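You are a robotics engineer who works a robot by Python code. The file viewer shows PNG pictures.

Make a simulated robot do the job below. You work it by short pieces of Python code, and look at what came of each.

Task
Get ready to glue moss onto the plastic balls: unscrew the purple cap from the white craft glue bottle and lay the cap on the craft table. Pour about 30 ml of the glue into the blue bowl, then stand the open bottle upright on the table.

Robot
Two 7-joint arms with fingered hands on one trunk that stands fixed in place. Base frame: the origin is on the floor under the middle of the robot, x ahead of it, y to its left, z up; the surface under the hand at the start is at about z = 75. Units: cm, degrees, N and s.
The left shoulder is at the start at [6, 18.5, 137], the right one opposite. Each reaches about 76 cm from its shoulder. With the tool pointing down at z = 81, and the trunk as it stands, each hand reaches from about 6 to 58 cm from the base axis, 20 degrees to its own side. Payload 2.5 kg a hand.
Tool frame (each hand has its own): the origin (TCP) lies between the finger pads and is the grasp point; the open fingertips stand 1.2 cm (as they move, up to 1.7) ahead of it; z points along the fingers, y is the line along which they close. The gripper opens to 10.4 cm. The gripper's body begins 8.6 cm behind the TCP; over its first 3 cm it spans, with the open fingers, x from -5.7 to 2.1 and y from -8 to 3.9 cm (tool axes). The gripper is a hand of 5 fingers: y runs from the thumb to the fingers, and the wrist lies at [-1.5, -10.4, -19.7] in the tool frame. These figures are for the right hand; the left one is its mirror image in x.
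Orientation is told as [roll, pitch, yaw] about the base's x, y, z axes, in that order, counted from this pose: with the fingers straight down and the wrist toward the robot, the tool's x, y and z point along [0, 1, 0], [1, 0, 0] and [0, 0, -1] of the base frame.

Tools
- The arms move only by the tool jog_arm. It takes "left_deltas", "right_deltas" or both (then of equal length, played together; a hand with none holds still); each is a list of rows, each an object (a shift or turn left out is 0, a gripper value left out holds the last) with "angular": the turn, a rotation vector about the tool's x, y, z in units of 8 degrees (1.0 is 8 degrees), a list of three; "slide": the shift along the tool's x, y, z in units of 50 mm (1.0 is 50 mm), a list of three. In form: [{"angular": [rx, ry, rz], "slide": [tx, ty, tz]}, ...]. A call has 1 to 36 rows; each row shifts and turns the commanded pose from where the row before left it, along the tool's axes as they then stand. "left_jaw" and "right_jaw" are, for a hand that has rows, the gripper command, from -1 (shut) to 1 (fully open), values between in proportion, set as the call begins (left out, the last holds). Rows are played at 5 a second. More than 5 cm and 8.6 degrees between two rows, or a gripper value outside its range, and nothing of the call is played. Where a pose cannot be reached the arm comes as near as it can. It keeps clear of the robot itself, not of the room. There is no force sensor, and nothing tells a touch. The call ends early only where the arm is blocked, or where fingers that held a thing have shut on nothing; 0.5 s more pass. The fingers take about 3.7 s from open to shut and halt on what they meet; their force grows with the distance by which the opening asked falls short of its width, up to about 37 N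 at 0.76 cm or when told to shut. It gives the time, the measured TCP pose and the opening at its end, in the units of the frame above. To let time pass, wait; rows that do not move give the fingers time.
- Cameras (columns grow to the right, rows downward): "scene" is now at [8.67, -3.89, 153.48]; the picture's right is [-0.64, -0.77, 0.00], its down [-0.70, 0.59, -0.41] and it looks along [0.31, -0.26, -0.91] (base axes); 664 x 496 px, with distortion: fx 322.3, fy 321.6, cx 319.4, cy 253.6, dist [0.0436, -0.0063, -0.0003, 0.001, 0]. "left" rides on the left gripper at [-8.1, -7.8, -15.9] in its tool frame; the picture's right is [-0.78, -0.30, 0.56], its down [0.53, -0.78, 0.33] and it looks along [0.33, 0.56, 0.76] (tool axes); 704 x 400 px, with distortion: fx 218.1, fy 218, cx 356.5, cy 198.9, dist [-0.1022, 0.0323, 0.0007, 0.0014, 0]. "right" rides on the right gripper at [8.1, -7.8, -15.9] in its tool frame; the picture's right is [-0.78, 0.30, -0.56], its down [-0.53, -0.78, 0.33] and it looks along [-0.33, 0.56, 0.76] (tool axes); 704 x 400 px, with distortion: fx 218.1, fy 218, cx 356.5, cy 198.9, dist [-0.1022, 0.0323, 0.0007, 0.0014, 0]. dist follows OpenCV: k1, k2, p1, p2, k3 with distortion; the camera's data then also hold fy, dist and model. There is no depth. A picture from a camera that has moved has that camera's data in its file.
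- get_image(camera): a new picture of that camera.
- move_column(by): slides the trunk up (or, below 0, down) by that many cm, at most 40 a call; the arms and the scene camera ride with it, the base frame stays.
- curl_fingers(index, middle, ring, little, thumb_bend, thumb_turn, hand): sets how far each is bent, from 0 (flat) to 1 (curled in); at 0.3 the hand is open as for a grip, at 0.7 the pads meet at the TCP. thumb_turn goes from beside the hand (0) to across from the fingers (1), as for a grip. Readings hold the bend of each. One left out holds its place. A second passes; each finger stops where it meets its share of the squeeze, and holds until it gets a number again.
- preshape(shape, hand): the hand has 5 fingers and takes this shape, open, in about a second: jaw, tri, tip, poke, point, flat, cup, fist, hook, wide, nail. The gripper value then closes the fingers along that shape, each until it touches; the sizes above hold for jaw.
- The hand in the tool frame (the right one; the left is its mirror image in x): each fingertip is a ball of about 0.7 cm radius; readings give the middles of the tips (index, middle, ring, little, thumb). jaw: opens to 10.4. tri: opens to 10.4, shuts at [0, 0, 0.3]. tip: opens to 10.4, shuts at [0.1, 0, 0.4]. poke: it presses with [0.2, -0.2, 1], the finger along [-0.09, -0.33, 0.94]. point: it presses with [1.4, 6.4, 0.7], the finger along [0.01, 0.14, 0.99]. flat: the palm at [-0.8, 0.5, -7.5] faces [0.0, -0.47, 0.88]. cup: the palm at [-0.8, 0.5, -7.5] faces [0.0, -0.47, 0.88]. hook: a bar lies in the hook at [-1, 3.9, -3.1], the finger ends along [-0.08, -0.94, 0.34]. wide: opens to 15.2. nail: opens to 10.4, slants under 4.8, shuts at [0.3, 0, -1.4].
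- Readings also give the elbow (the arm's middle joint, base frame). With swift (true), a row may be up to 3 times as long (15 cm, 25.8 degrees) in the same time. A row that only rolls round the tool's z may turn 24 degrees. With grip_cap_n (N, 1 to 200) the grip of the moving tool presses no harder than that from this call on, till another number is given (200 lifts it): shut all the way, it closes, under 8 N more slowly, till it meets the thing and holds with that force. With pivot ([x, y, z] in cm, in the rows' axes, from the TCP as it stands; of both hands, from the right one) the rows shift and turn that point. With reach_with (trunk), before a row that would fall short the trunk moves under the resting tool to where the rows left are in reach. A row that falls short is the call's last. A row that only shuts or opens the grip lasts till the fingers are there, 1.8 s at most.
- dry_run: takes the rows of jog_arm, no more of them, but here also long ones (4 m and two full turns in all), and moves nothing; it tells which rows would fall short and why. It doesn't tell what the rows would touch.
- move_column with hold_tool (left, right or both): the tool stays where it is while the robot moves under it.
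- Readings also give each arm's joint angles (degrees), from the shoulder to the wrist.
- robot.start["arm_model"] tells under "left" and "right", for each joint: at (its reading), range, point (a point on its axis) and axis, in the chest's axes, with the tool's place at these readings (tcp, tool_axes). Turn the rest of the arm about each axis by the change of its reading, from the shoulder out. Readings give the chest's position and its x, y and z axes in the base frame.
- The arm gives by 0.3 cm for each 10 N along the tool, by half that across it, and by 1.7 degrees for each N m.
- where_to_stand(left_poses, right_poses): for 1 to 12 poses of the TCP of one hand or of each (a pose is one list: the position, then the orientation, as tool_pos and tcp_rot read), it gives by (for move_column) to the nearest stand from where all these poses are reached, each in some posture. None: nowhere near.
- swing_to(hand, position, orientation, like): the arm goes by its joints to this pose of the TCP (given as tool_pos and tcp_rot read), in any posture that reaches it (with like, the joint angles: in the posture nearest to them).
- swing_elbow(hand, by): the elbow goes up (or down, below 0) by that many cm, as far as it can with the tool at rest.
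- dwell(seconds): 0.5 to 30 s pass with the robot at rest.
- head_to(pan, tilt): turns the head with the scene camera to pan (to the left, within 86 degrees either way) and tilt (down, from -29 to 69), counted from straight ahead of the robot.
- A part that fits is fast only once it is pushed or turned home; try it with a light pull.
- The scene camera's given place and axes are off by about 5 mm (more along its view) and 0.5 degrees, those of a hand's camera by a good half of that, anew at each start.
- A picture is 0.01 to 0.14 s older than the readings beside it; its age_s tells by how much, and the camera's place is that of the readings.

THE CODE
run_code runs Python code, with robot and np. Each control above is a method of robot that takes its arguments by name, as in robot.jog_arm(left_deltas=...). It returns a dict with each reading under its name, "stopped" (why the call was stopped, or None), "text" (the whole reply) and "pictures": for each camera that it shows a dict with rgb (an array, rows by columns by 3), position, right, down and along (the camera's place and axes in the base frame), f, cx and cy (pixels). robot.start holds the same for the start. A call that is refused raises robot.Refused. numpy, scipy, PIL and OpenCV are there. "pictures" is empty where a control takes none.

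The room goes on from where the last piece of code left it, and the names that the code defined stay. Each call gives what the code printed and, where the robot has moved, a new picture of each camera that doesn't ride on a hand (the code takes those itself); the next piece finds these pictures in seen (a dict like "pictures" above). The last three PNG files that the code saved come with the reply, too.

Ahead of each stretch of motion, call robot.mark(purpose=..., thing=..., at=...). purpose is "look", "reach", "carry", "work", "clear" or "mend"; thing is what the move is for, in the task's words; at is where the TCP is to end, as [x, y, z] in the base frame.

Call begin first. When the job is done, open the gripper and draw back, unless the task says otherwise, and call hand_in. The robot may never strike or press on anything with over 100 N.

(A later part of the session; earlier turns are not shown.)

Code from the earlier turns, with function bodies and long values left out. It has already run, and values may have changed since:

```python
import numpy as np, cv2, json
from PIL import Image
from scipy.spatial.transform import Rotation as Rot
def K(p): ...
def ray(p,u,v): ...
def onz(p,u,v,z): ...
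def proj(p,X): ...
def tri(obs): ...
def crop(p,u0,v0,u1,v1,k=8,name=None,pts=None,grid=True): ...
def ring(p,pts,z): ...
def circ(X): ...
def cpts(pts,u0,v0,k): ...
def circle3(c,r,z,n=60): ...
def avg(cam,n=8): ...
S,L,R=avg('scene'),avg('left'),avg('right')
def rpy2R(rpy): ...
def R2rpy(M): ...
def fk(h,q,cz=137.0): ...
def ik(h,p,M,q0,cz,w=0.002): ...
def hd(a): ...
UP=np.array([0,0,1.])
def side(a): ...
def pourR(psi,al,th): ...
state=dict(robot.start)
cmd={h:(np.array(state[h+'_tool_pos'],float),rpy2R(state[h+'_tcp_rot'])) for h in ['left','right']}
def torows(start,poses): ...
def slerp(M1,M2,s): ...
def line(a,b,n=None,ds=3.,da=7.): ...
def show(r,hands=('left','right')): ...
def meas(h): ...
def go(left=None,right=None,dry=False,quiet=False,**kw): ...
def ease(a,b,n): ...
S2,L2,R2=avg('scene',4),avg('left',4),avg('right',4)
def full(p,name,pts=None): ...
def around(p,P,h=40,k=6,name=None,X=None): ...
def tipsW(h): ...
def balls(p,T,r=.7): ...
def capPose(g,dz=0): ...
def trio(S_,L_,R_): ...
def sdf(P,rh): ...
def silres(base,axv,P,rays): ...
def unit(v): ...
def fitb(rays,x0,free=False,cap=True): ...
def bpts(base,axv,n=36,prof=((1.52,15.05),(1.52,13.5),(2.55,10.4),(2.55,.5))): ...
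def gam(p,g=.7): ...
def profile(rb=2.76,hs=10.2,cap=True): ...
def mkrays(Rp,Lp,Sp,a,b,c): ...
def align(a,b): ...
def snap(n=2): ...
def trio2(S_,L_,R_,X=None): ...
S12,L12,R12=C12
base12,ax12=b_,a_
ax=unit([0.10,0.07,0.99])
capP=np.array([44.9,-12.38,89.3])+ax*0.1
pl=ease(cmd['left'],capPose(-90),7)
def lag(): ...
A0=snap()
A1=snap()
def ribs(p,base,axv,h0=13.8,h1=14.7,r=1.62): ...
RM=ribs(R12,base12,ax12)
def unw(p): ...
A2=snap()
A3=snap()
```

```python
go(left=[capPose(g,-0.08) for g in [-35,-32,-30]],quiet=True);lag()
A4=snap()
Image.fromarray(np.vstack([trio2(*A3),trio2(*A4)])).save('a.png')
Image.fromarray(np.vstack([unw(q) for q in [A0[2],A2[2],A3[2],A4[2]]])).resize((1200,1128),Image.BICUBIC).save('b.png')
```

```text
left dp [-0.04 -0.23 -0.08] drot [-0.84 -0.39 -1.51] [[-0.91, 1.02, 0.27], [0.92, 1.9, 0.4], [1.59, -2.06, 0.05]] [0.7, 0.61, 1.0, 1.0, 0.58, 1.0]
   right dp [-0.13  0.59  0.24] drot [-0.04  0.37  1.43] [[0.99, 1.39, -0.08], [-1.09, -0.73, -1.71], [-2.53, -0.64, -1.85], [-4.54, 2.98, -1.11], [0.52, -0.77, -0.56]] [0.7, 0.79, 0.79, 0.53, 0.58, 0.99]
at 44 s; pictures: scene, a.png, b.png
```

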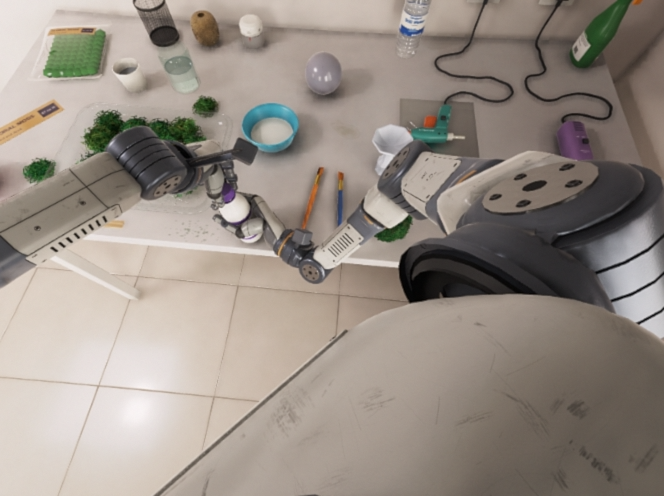

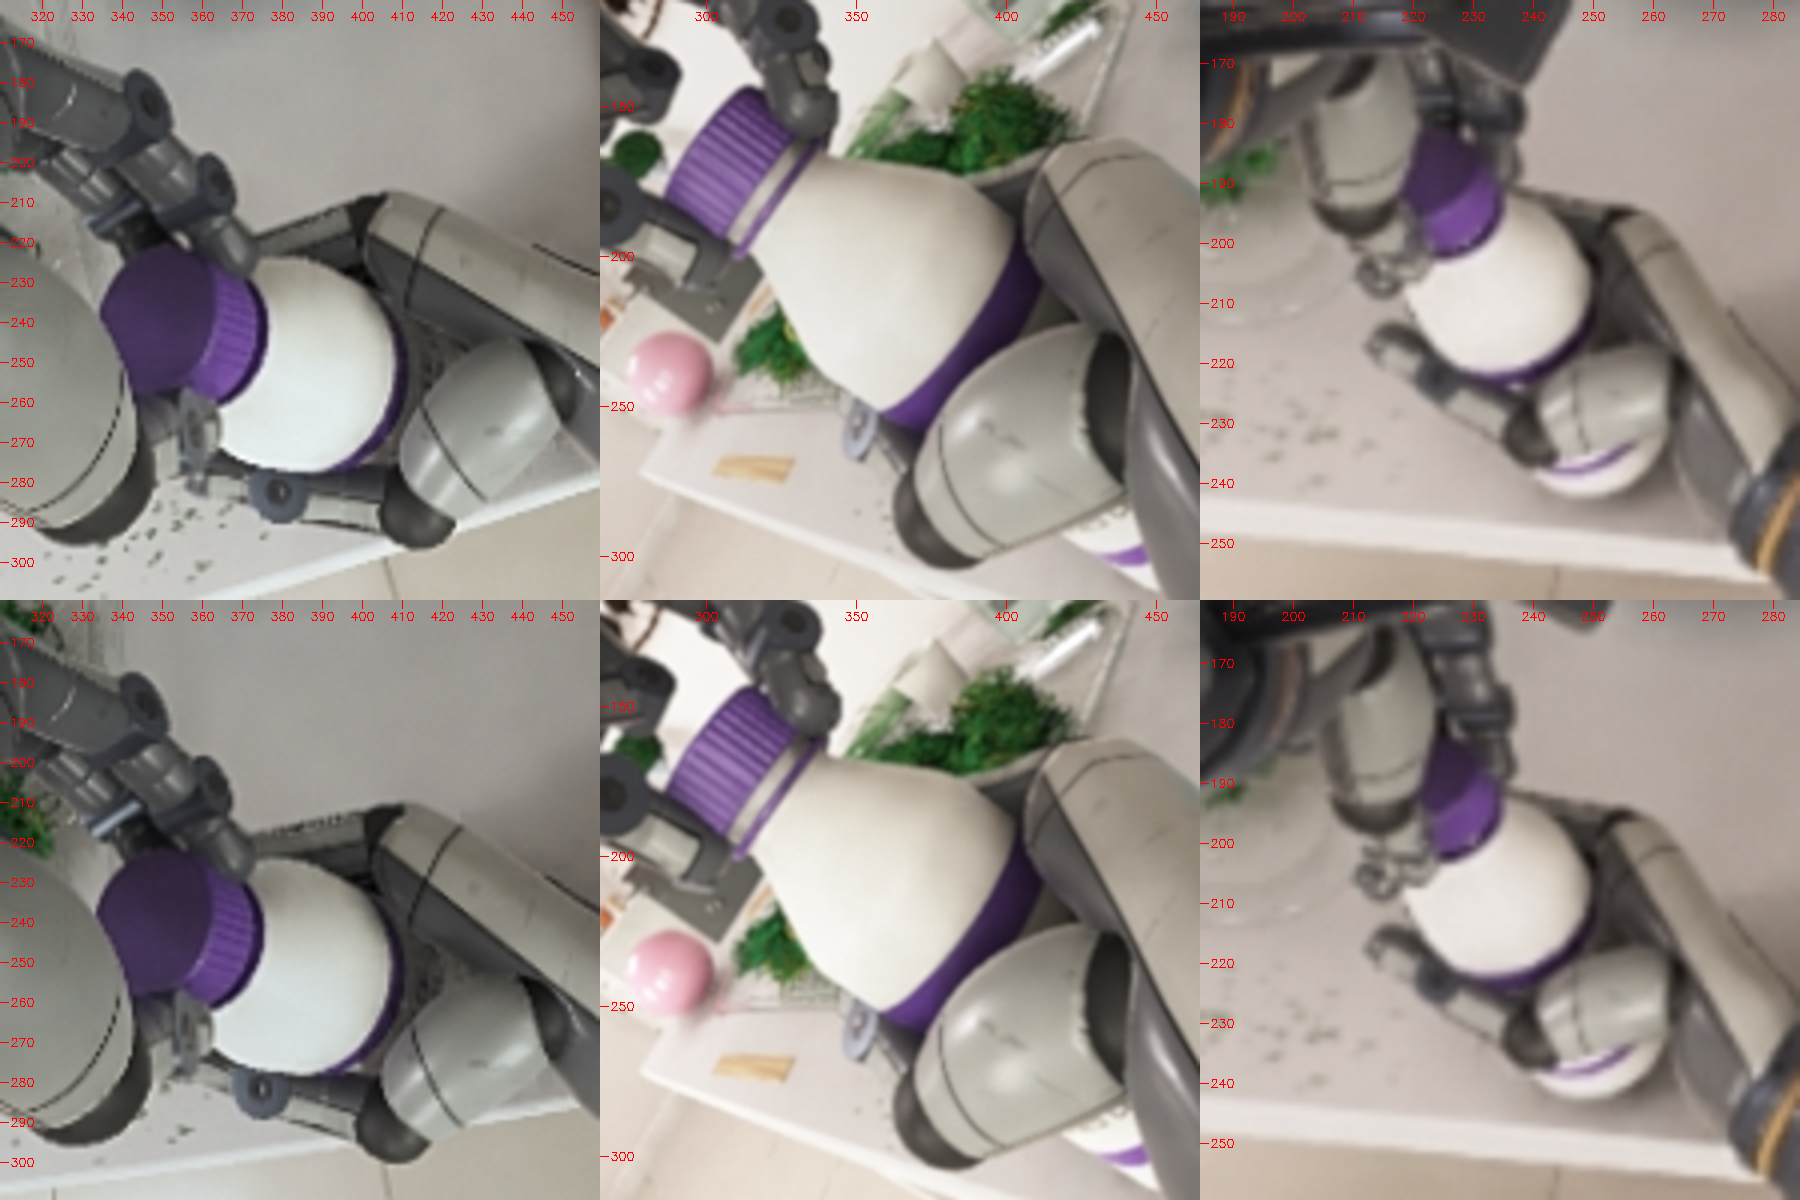

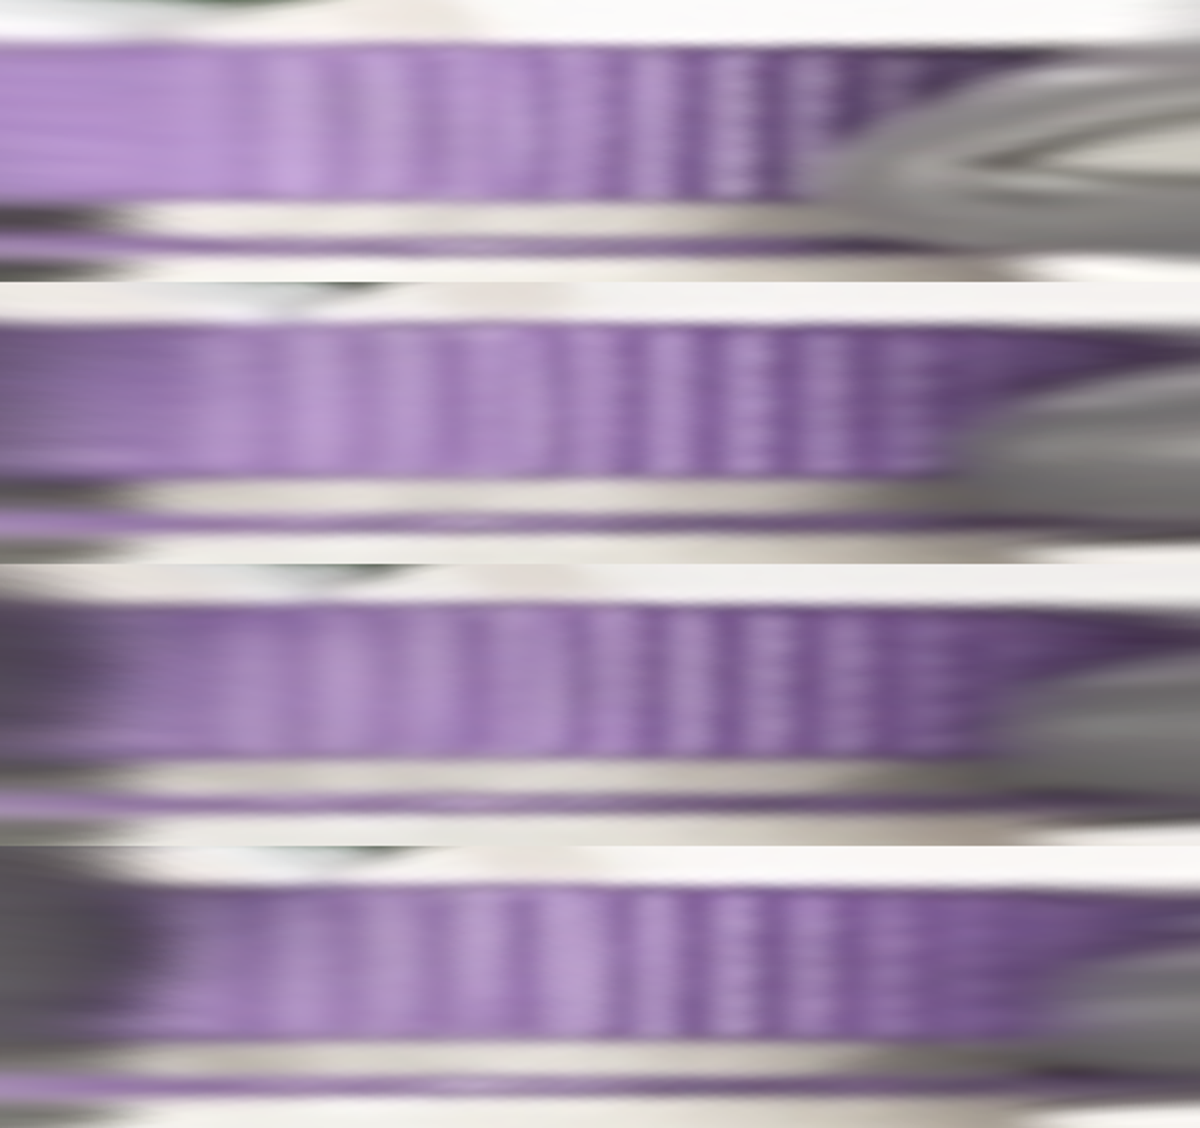

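```python
go(left=[capPose(g,-0.08) for g in [-26,-22,-17,-12,-8,-5]],quiet=True);lag()
A5=snap()
Image.fromarray(np.vstack([trio2(*A4),trio2(*A5)])).save('a.png')
Image.fromarray(np.vstack([unw(q) for q in [A0[2],A3[2],A4[2],A5[2]]])).resize((1200,1128),Image.BICUBIC).save('b.png')
```

```text
left dp [ 0.23  0.4  -0.22] drot [-0.11 -0.47  0.52] [[-0.88, 1.95, 0.44], [0.99, 0.73, -0.01], [-1.93, -1.81, 0.17]] [0.61, 0.71, 1.0, 1.0, 0.61, 0.91]
   right dp [-0.02 -0.14  0.32] drot [ 1.01 -0.08 -0.27] [[0.99, 1.39, -0.08], [-1.09, -0.73, -1.71], [-2.53, -0.64, -1.85], [-4.54, 2.98, -1.11], [0.51, -0.66, -0.58]] [0.7, 0.79, 0.79, 0.53, 0.58, 0.99]
at 45 s; pictures: scene, a.png, b.png
```

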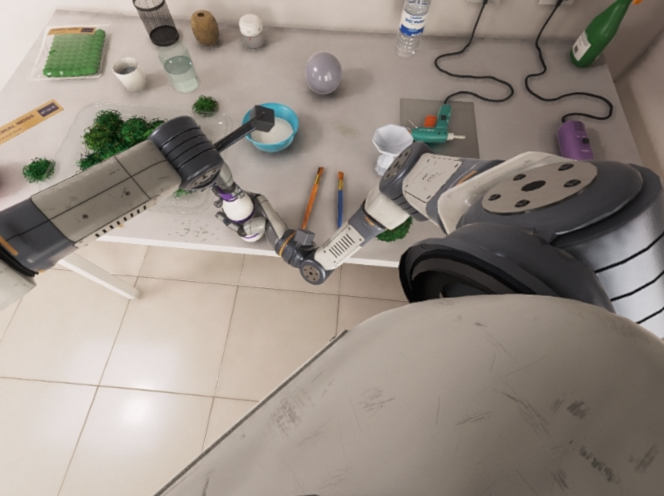

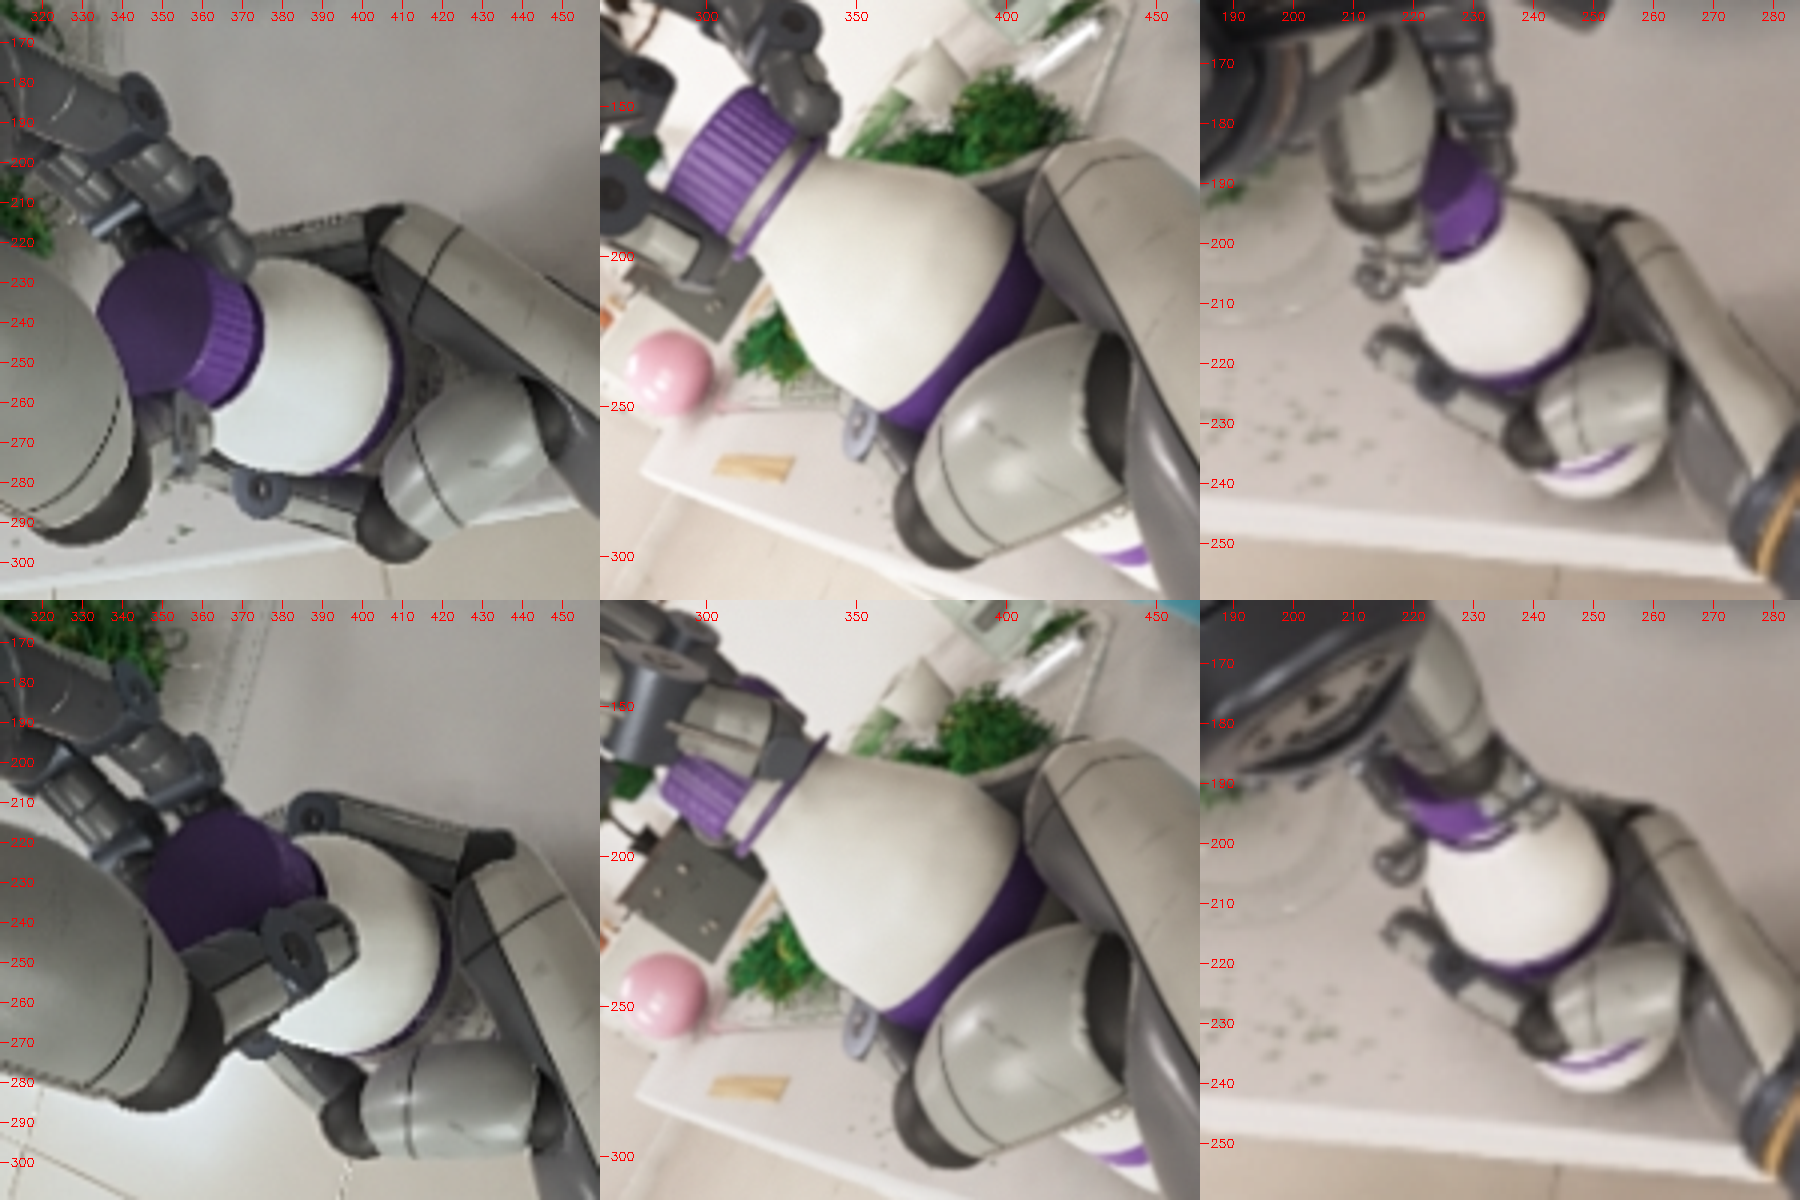

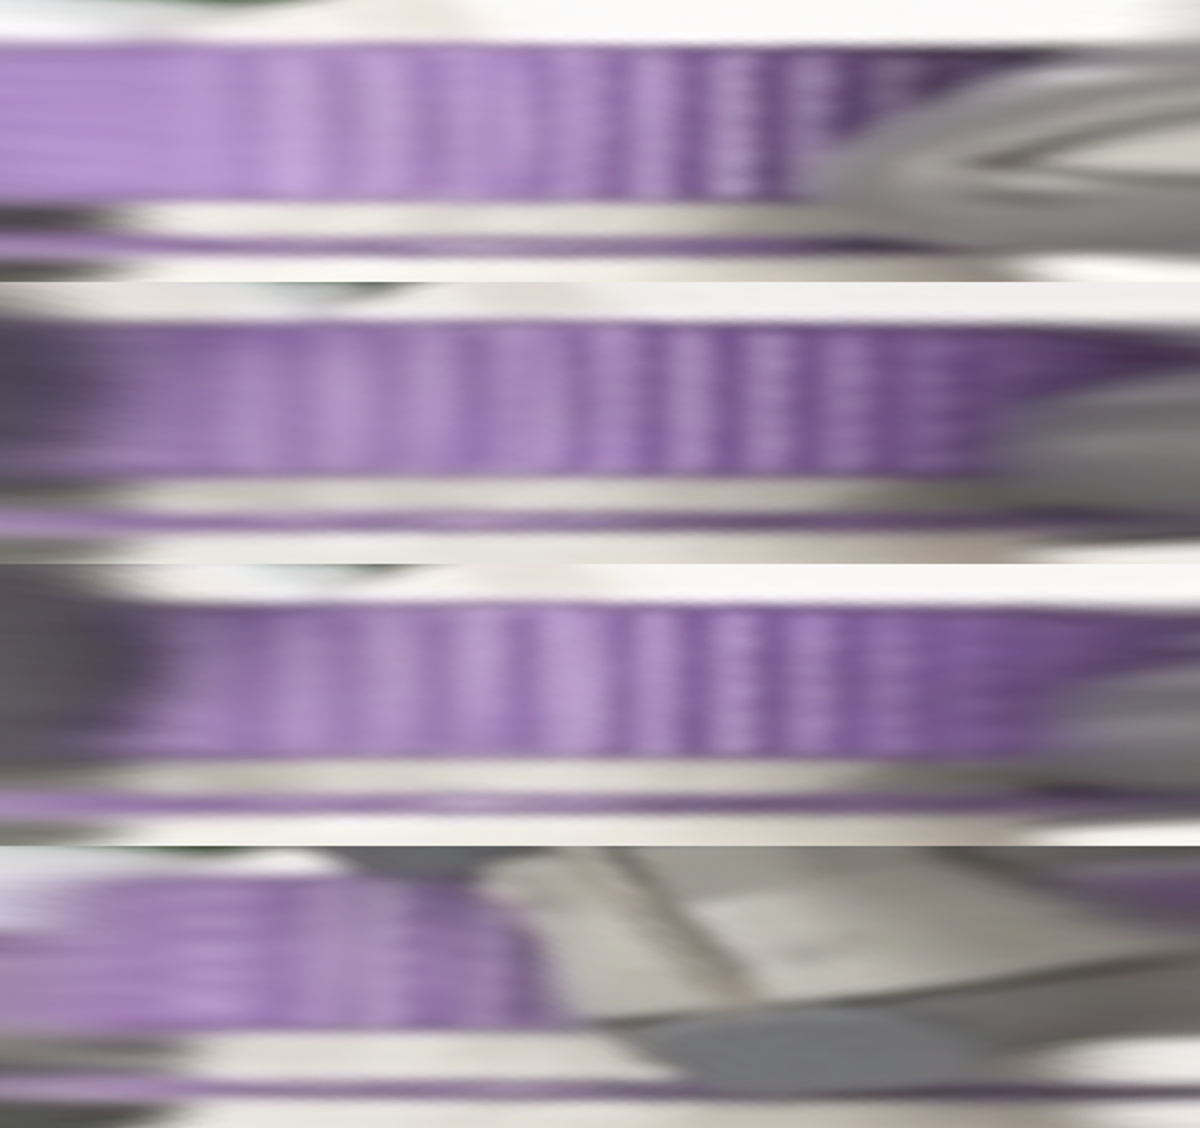

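```python
capP=np.array([44.88,-12.42,89.4])
def turn(g0,g1,z0,z1,step=8.):
    n=int(np.ceil(abs(g1-g0)/step));return [capPose(g0+(g1-g0)*s,z0+(z1-z0)*s) for s in np.arange(1,n+1)/n]
back=[capPose(-5,0),capPose(-5,0.1),capPose(-5,.2),capPose(-5,.35)]+turn(-5,-105,.35,.35,14.5)
if go(left=back+turn(-105,35,.35,.55),dry=True):
    robot.mark(purpose='work',thing='purple cap',at=capPose(35,.55)[0].tolist())
    go(left=back,left_jaw=-0.05,quiet=True);lag()
    A6=snap()
    Image.fromarray(trio2(*A6)).save('a.png')
    Image.fromarray(np.vstack([unw(q) for q in [R12,A6[2]]])).resize((1200,564),Image.BICUBIC).save('b.png')
```

```text
every row is in reach
left fingertips at the last pose, as now bent (base frame): [[47.0, -12.0, 89.1], [45.1, -11.1, 89.7], [43.9, -10.1, 96.3], [43.1, -9.1, 96.8], [44.7, -15.0, 89.9]]
   left dp [ 0.   -0.04 -0.15] drot [-0.61 -0.28  0.03] [[-0.9, 3.18, 0.31], [0.76, 3.14, 0.39], [-0.04, -3.37, 0.28]] [0.5, 0.51, 0.95, 0.96, 0.52, 1.0]
   right dp [-0.11  0.09  0.25] drot [ 0.03 -0.19 -0.13] [[0.99, 1.39, -0.08], [-1.09, -0.73, -1.71], [-2.53, -0.64, -1.85], [-4.54, 2.98, -1.11], [0.51, -0.66, -0.58]] [0.7, 0.79, 0.79, 0.53, 0.58, 0.99]
at 49 s; pictures: scene, a.png, b.png
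```

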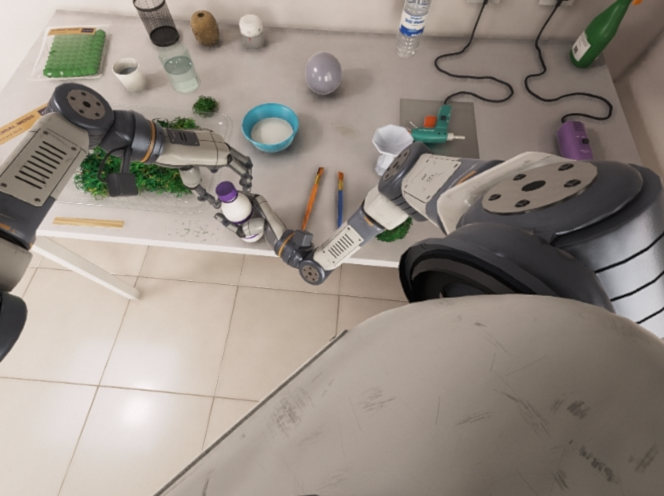

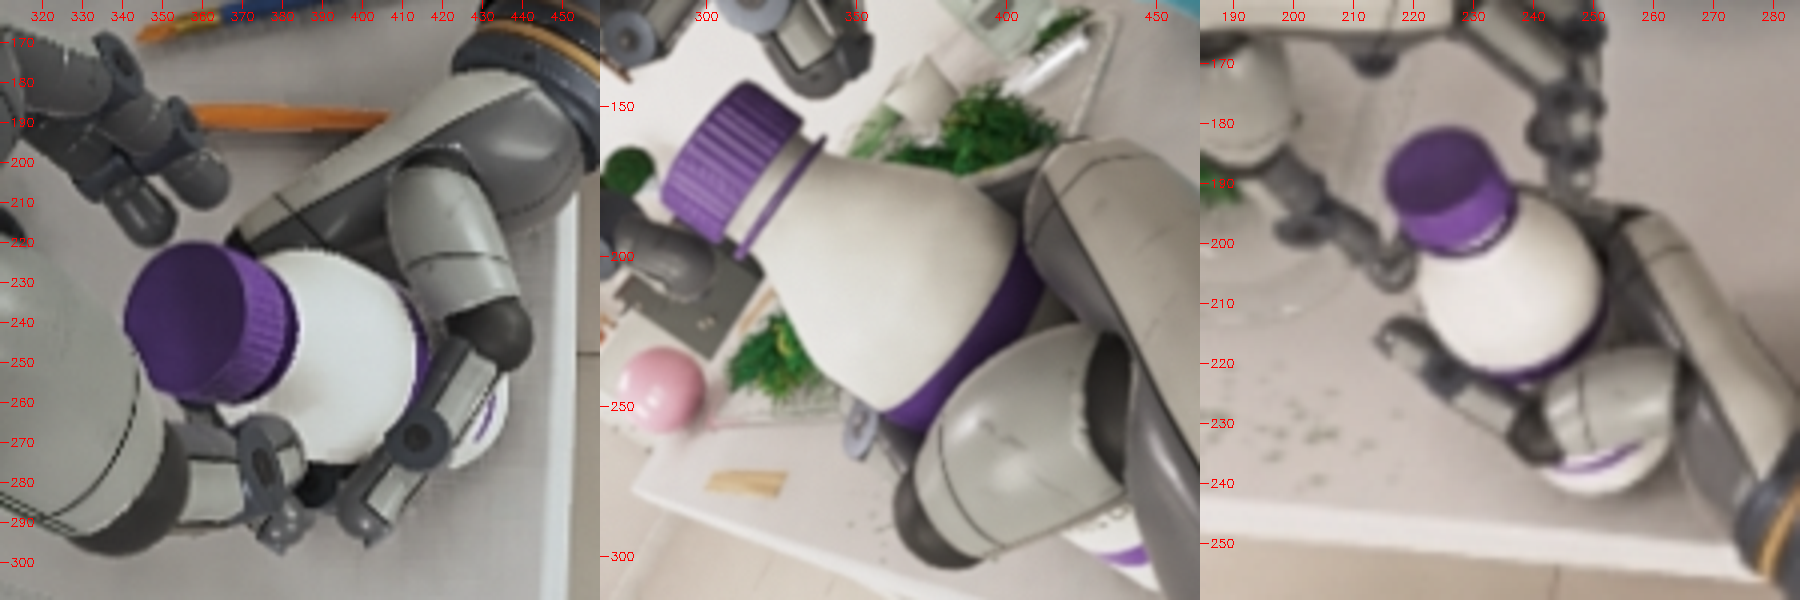

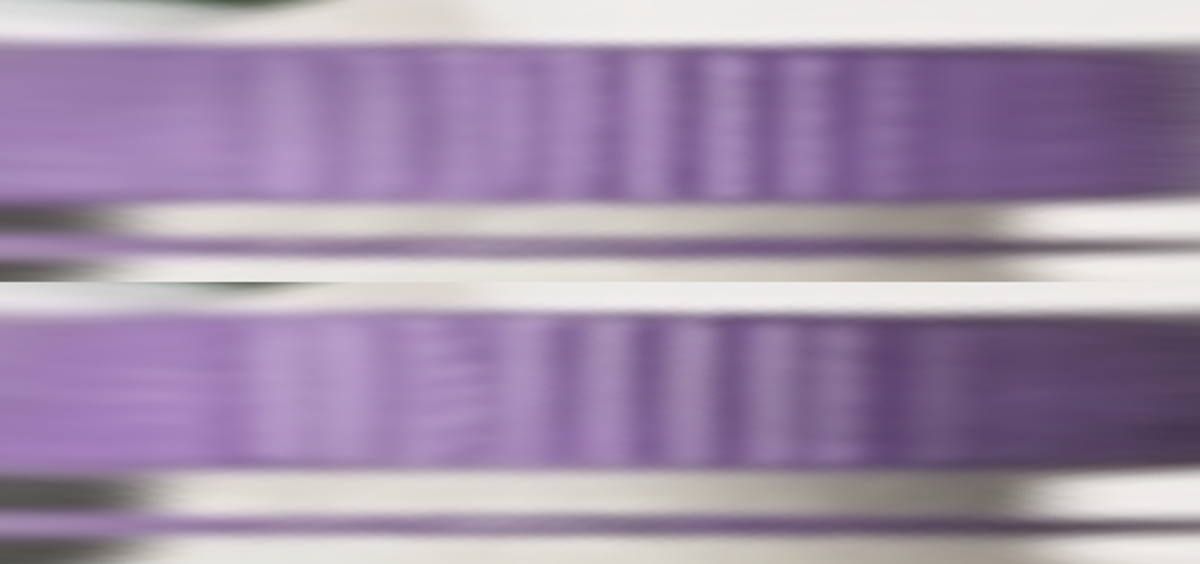

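```python
go(left=[capPose(-105,.35)],left_jaw=-1,grip_cap_n=12,quiet=True);lag()
go(left=turn(-105,35,.35,.6,8.3),quiet=True);lag()
A7=snap()
Image.fromarray(trio2(*A7)).save('a.png')
Image.fromarray(np.vstack([unw(q) for q in [R12,A6[2],A7[2]]])).resize((1200,846),Image.BICUBIC).save('b.png')
```

```text
left dp [ 0.05 -0.   -0.19] drot [-0.47 -0.12  0.01] [[-0.91, 1.82, 0.52], [0.95, 1.92, 0.34], [0.0, -2.19, 0.41]] [0.61, 0.61, 0.98, 0.99, 0.59, 1.0]
   right dp [-0.11  0.05  0.26] drot [ 0.23 -0.1  -0.02] [[0.99, 1.39, -0.08], [-1.09, -0.73, -1.71], [-2.53, -0.64, -1.85], [-4.54, 2.98, -1.11], [0.51, -0.66, -0.58]] [0.7, 0.79, 0.79, 0.53, 0.58, 0.99]
   left dp [-0.06  0.02 -0.31] drot [-0.09 -0.22  0.22] [[-0.88, 1.94, 0.39], [0.91, 1.94, 0.38], [-0.18, -2.21, 0.23]] [0.61, 0.61, 1.0, 1.0, 0.59, 1.0]
   right dp [-0.16  0.09  0.26] drot [ 0.05 -0.33 -0.22] [[0.99, 1.39, -0.08], [-1.09, -0.73, -1.71], [-2.53, -0.64, -1.85], [-4.54, 2.98, -1.11], [0.51, -0.66, -0.58]] [0.7, 0.79, 0.79, 0.53, 0.58, 0.99]
at 54 s; pictures: scene, a.png, b.png
```

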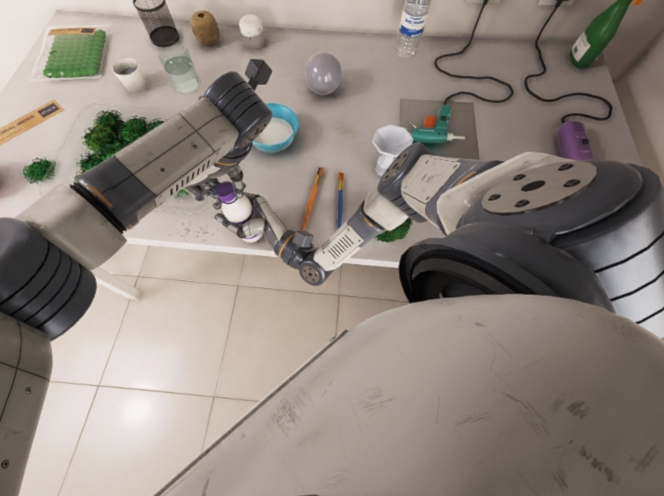

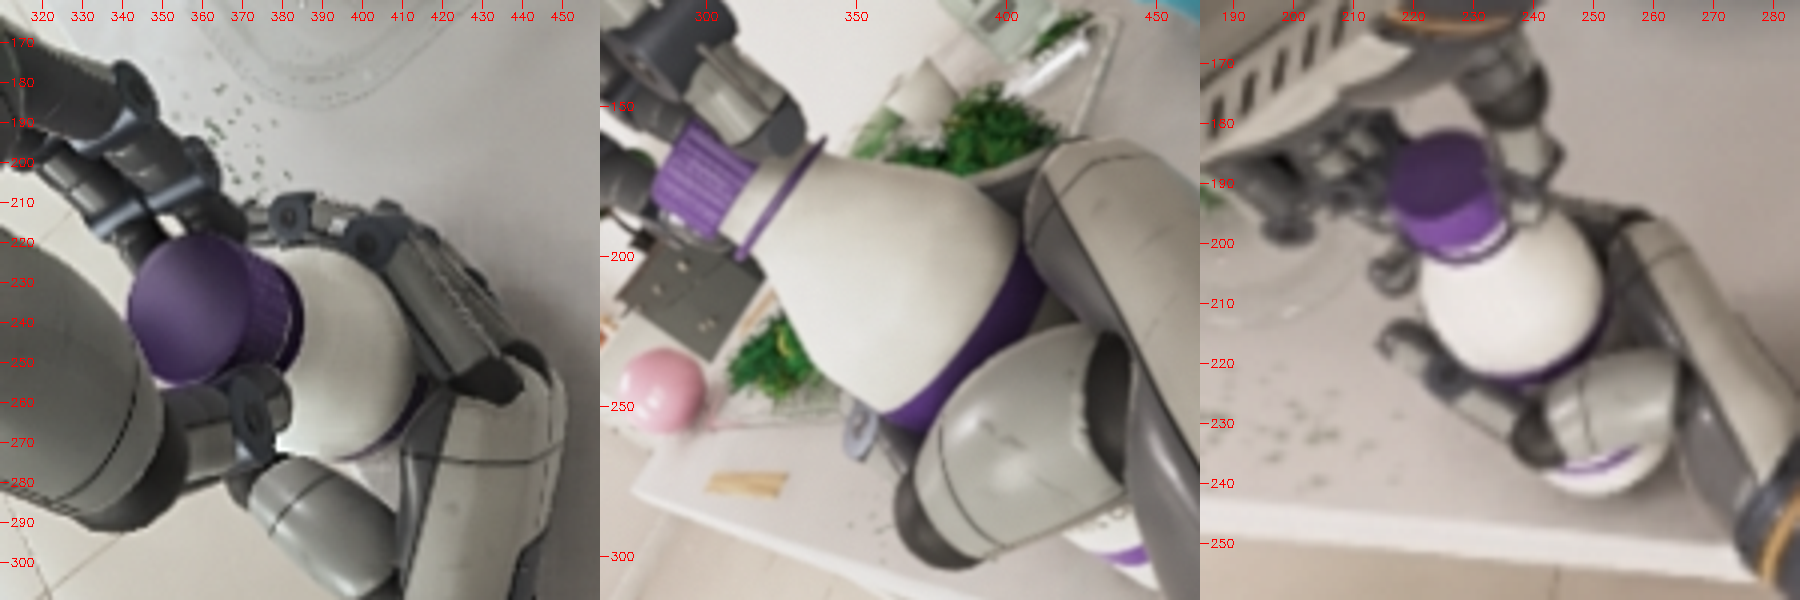

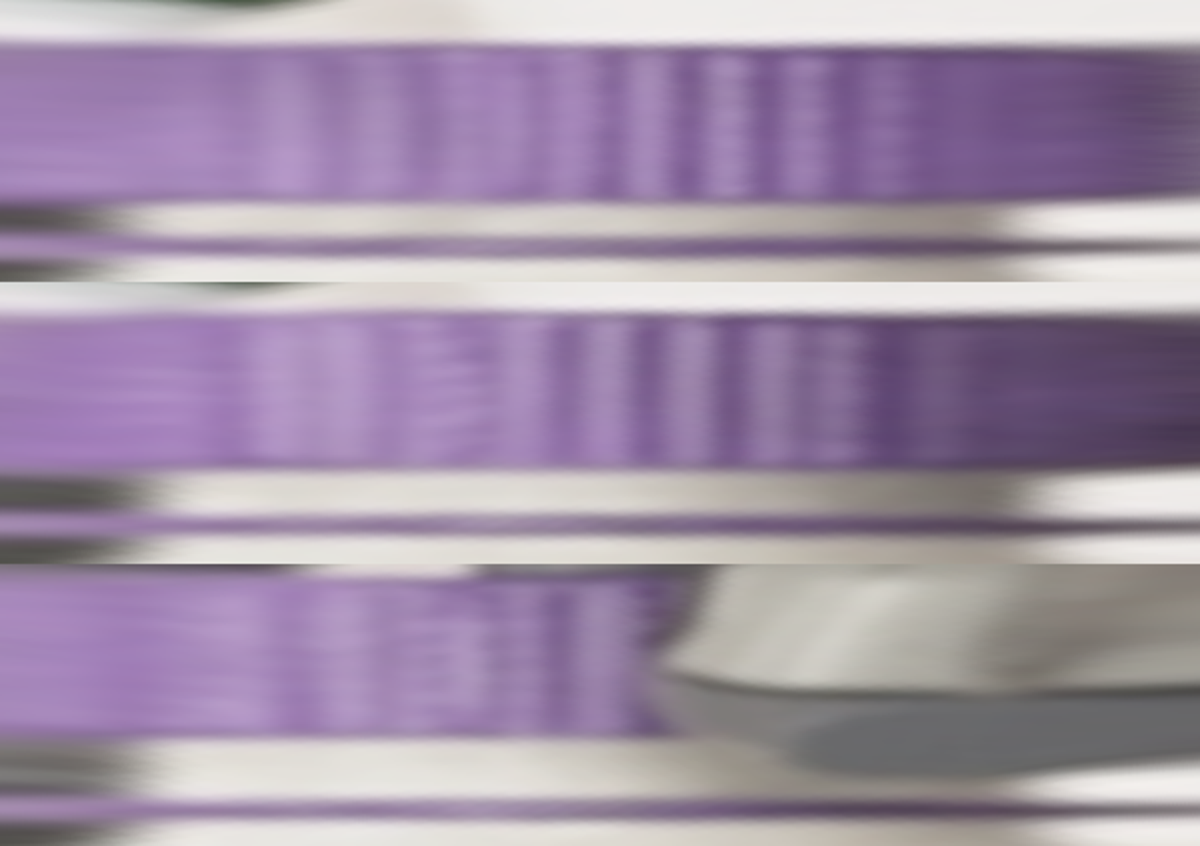

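```python
go(left=[capPose(37,.8),capPose(38,1.0)],quiet=True);lag()
A8=snap()
Image.fromarray(trio2(*A8)).save('a.png')
Image.fromarray(np.vstack([unw(q) for q in [R12,A7[2],A8[2]]])).resize((1200,846),Image.BICUBIC).save('b.png')
```

```text
left dp [ 0.02  0.07 -0.47] drot [-0.2  -0.18  0.21] [[-0.88, 1.94, 0.39], [0.86, 2.01, 0.42], [-0.08, -2.15, 0.29]] [0.61, 0.6, 1.0, 1.0, 0.59, 1.0]
   right dp [-0.06  0.21  0.42] drot [-0.22 -0.51 -0.23] [[0.99, 1.39, -0.08], [-1.09, -0.73, -1.71], [-2.53, -0.64, -1.85], [-4.54, 2.98, -1.11], [0.51, -0.66, -0.58]] [0.7, 0.79, 0.79, 0.53, 0.58, 0.99]
at 55 s; pictures: scene, a.png, b.png
```

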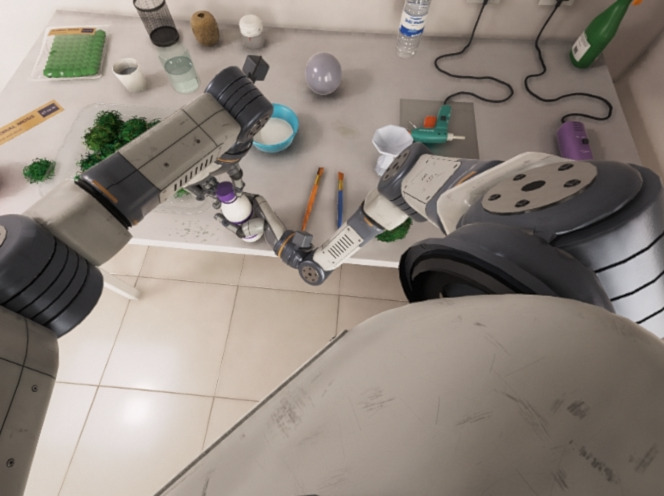

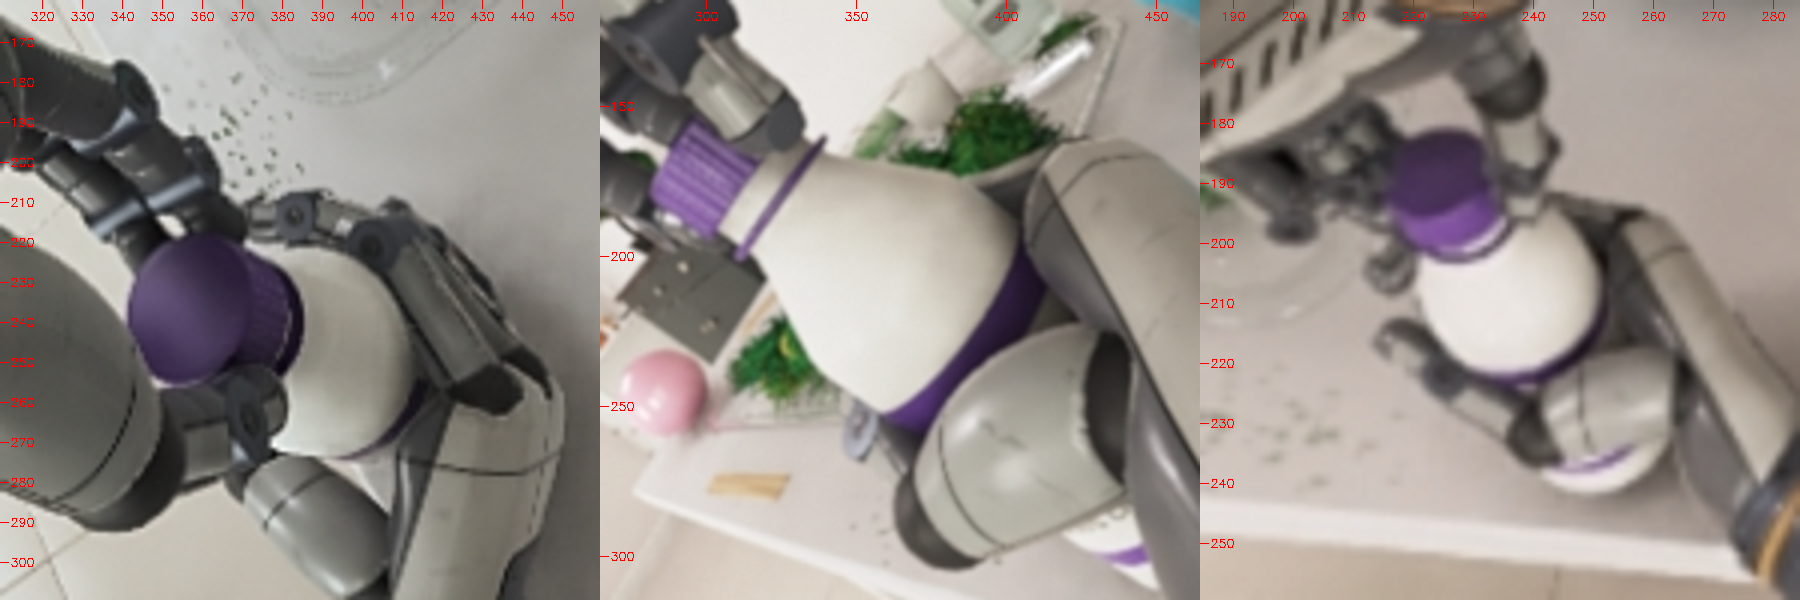

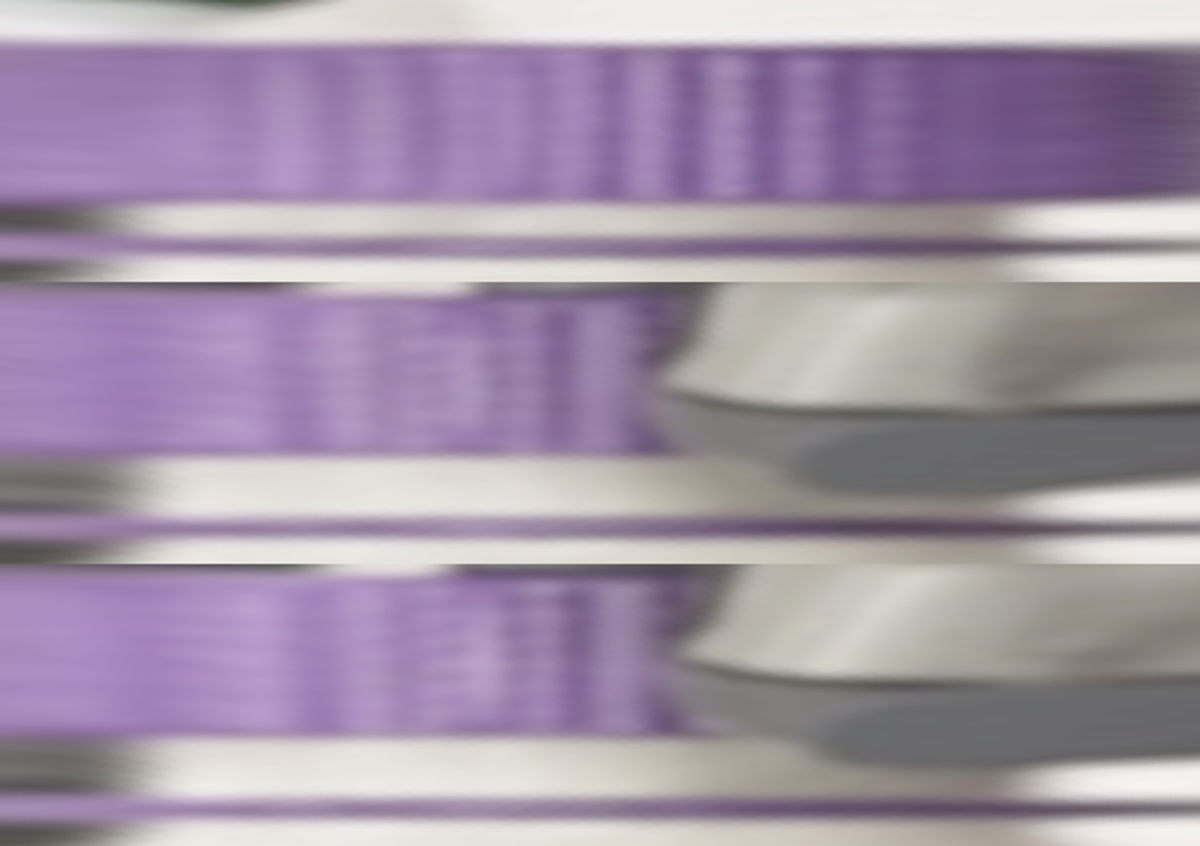

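```python
back=[capPose(38,.65),capPose(38,.5),capPose(38,.5)]+turn(38,-105,.5,.5,16)
go(left=back,left_jaw=-0.1,quiet=True);lag()
go(left=[capPose(-105,.5)],left_jaw=-1,quiet=True);lag()
go(left=turn(-105,20,.5,.75,8.4)+turn(20,35,.75,1.1,8.3),quiet=True);lag()
A9=snap()
Image.fromarray(trio2(*A9)).save('a.png')
Image.fromarray(np.vstack([unw(q) for q in [R12,A8[2],A9[2]]])).resize((1200,846),Image.BICUBIC).save('b.png')
```

```text
left dp [-0.   0.  -0.2] drot [-0.37 -0.14 -0.09] [[-0.9, 3.1, 0.42], [0.94, 3.12, 0.39], [0.01, -3.2, 0.39]] [0.51, 0.52, 0.95, 0.96, 0.52, 1.0]
   right dp [-0.1   0.16  0.32] drot [ 0.09 -0.12 -0.03] [[0.99, 1.39, -0.08], [-1.09, -0.73, -1.71], [-2.53, -0.64, -1.85], [-4.54, 2.98, -1.11], [0.51, -0.66, -0.58]] [0.7, 0.79, 0.79, 0.53, 0.58, 0.99]
   left dp [ 0.05  0.12 -0.37] drot [-0.27 -0.17 -0.09] [[-0.94, 1.72, 0.41], [0.88, 1.94, 0.46], [-0.06, -2.29, 0.29]] [0.62, 0.61, 0.98, 0.99, 0.58, 1.0]
   right dp [-0.08  0.15  0.32] drot [ 0.15 -0.04  0.07] [[0.99, 1.39, -0.08], [-1.09, -0.73, -1.71], [-2.53, -0.64, -1.85], [-4.54, 2.98, -1.11], [0.51, -0.66, -0.58]] [0.7, 0.79, 0.79, 0.53, 0.58, 0.99]
   left dp [-0.05 -0.02 -0.24] drot [-0.2  -0.06  0.42] [[-0.94, 1.91, 0.45], [0.88, 1.94, 0.46], [-0.04, -2.21, 0.26]] [0.61, 0.6, 1.0, 1.0, 0.59, 1.0]
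   right dp [-0.09  0.15  0.29] drot [-0.09 -0.35 -0.23] [[1.05, 1.38, -0.08], [-1.09, -0.73, -1.71], [-2.53, -0.64, -1.85], [-4.51, 3.16, -1.09], [0.51, -0.66, -0.58]] [0.7, 0.79, 0.79, 0.53, 0.58, 0.99]
at 63 s; pictures: scene, a.png, b.png
```

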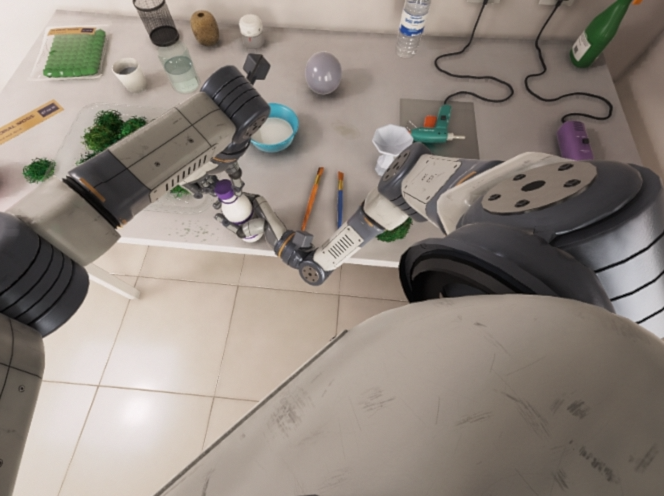

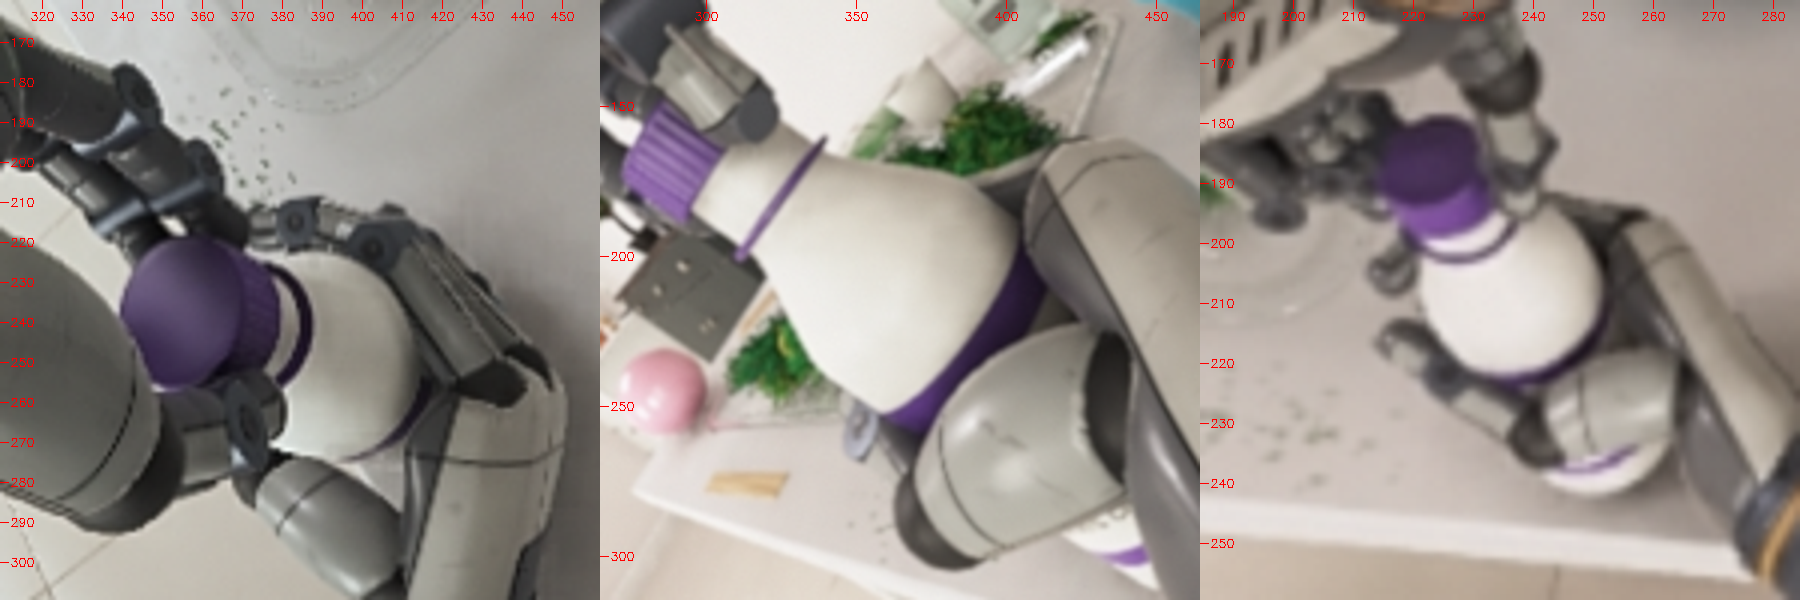

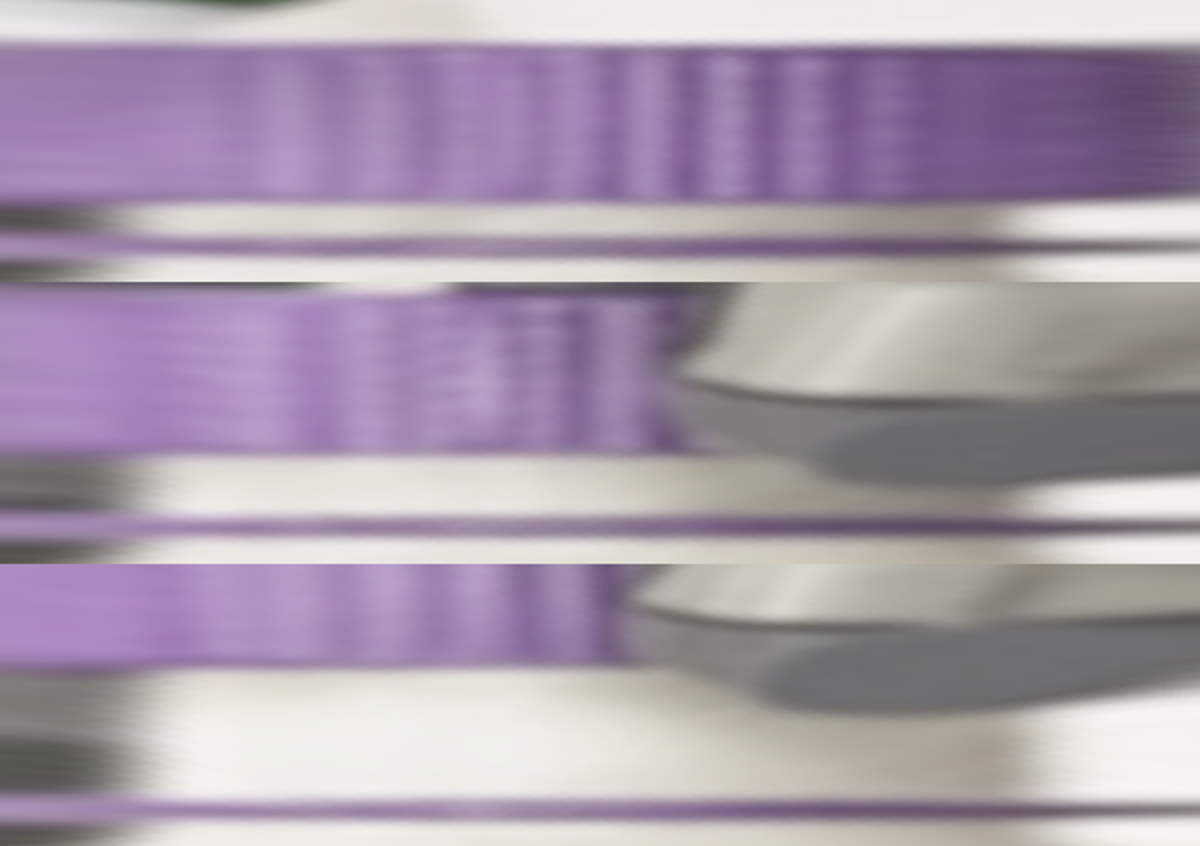

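```python
def ortho(p,z,x0=30,x1=75,y0=-45,y1=5,k=12):
    xs=x1-np.arange((x1-x0)*k)/k;ys=y1-np.arange((y1-y0)*k)/k
    XX,YY=np.meshgrid(xs,ys,indexing='ij');uv=proj(p,np.c_[XX.ravel(),YY.ravel(),np.full(XX.size,z)]).reshape(*XX.shape,2).astype(np.float32)
    im=cv2.remap(p['rgb'],uv[...,0],uv[...,1],cv2.INTER_CUBIC)
    im=np.clip((im.astype(float)-cv2.GaussianBlur(im,(0,0),15))*2.5+150,0,255).astype(np.uint8)
    for x in range(x0,x1,5):
        for y in range(y0,y1,5): cv2.circle(im,((y1-y)*k,(x1-x)*k),1,(255,0,0),-1)
        cv2.putText(im,str(x),(0,(x1-x)*k),0,.4,(255,0,0),1)
    for y in range(y0,y1,5): cv2.putText(im,str(y),((y1-y)*k-10,12),0,.4,(255,0,0),1)
    return im
Image.fromarray(np.vstack([np.hstack([ortho(p,z) for p in (S2,L,R)]) for z in (77,79)])).save('a.png')
```

```text
at 63 s; pictures: a.png
```

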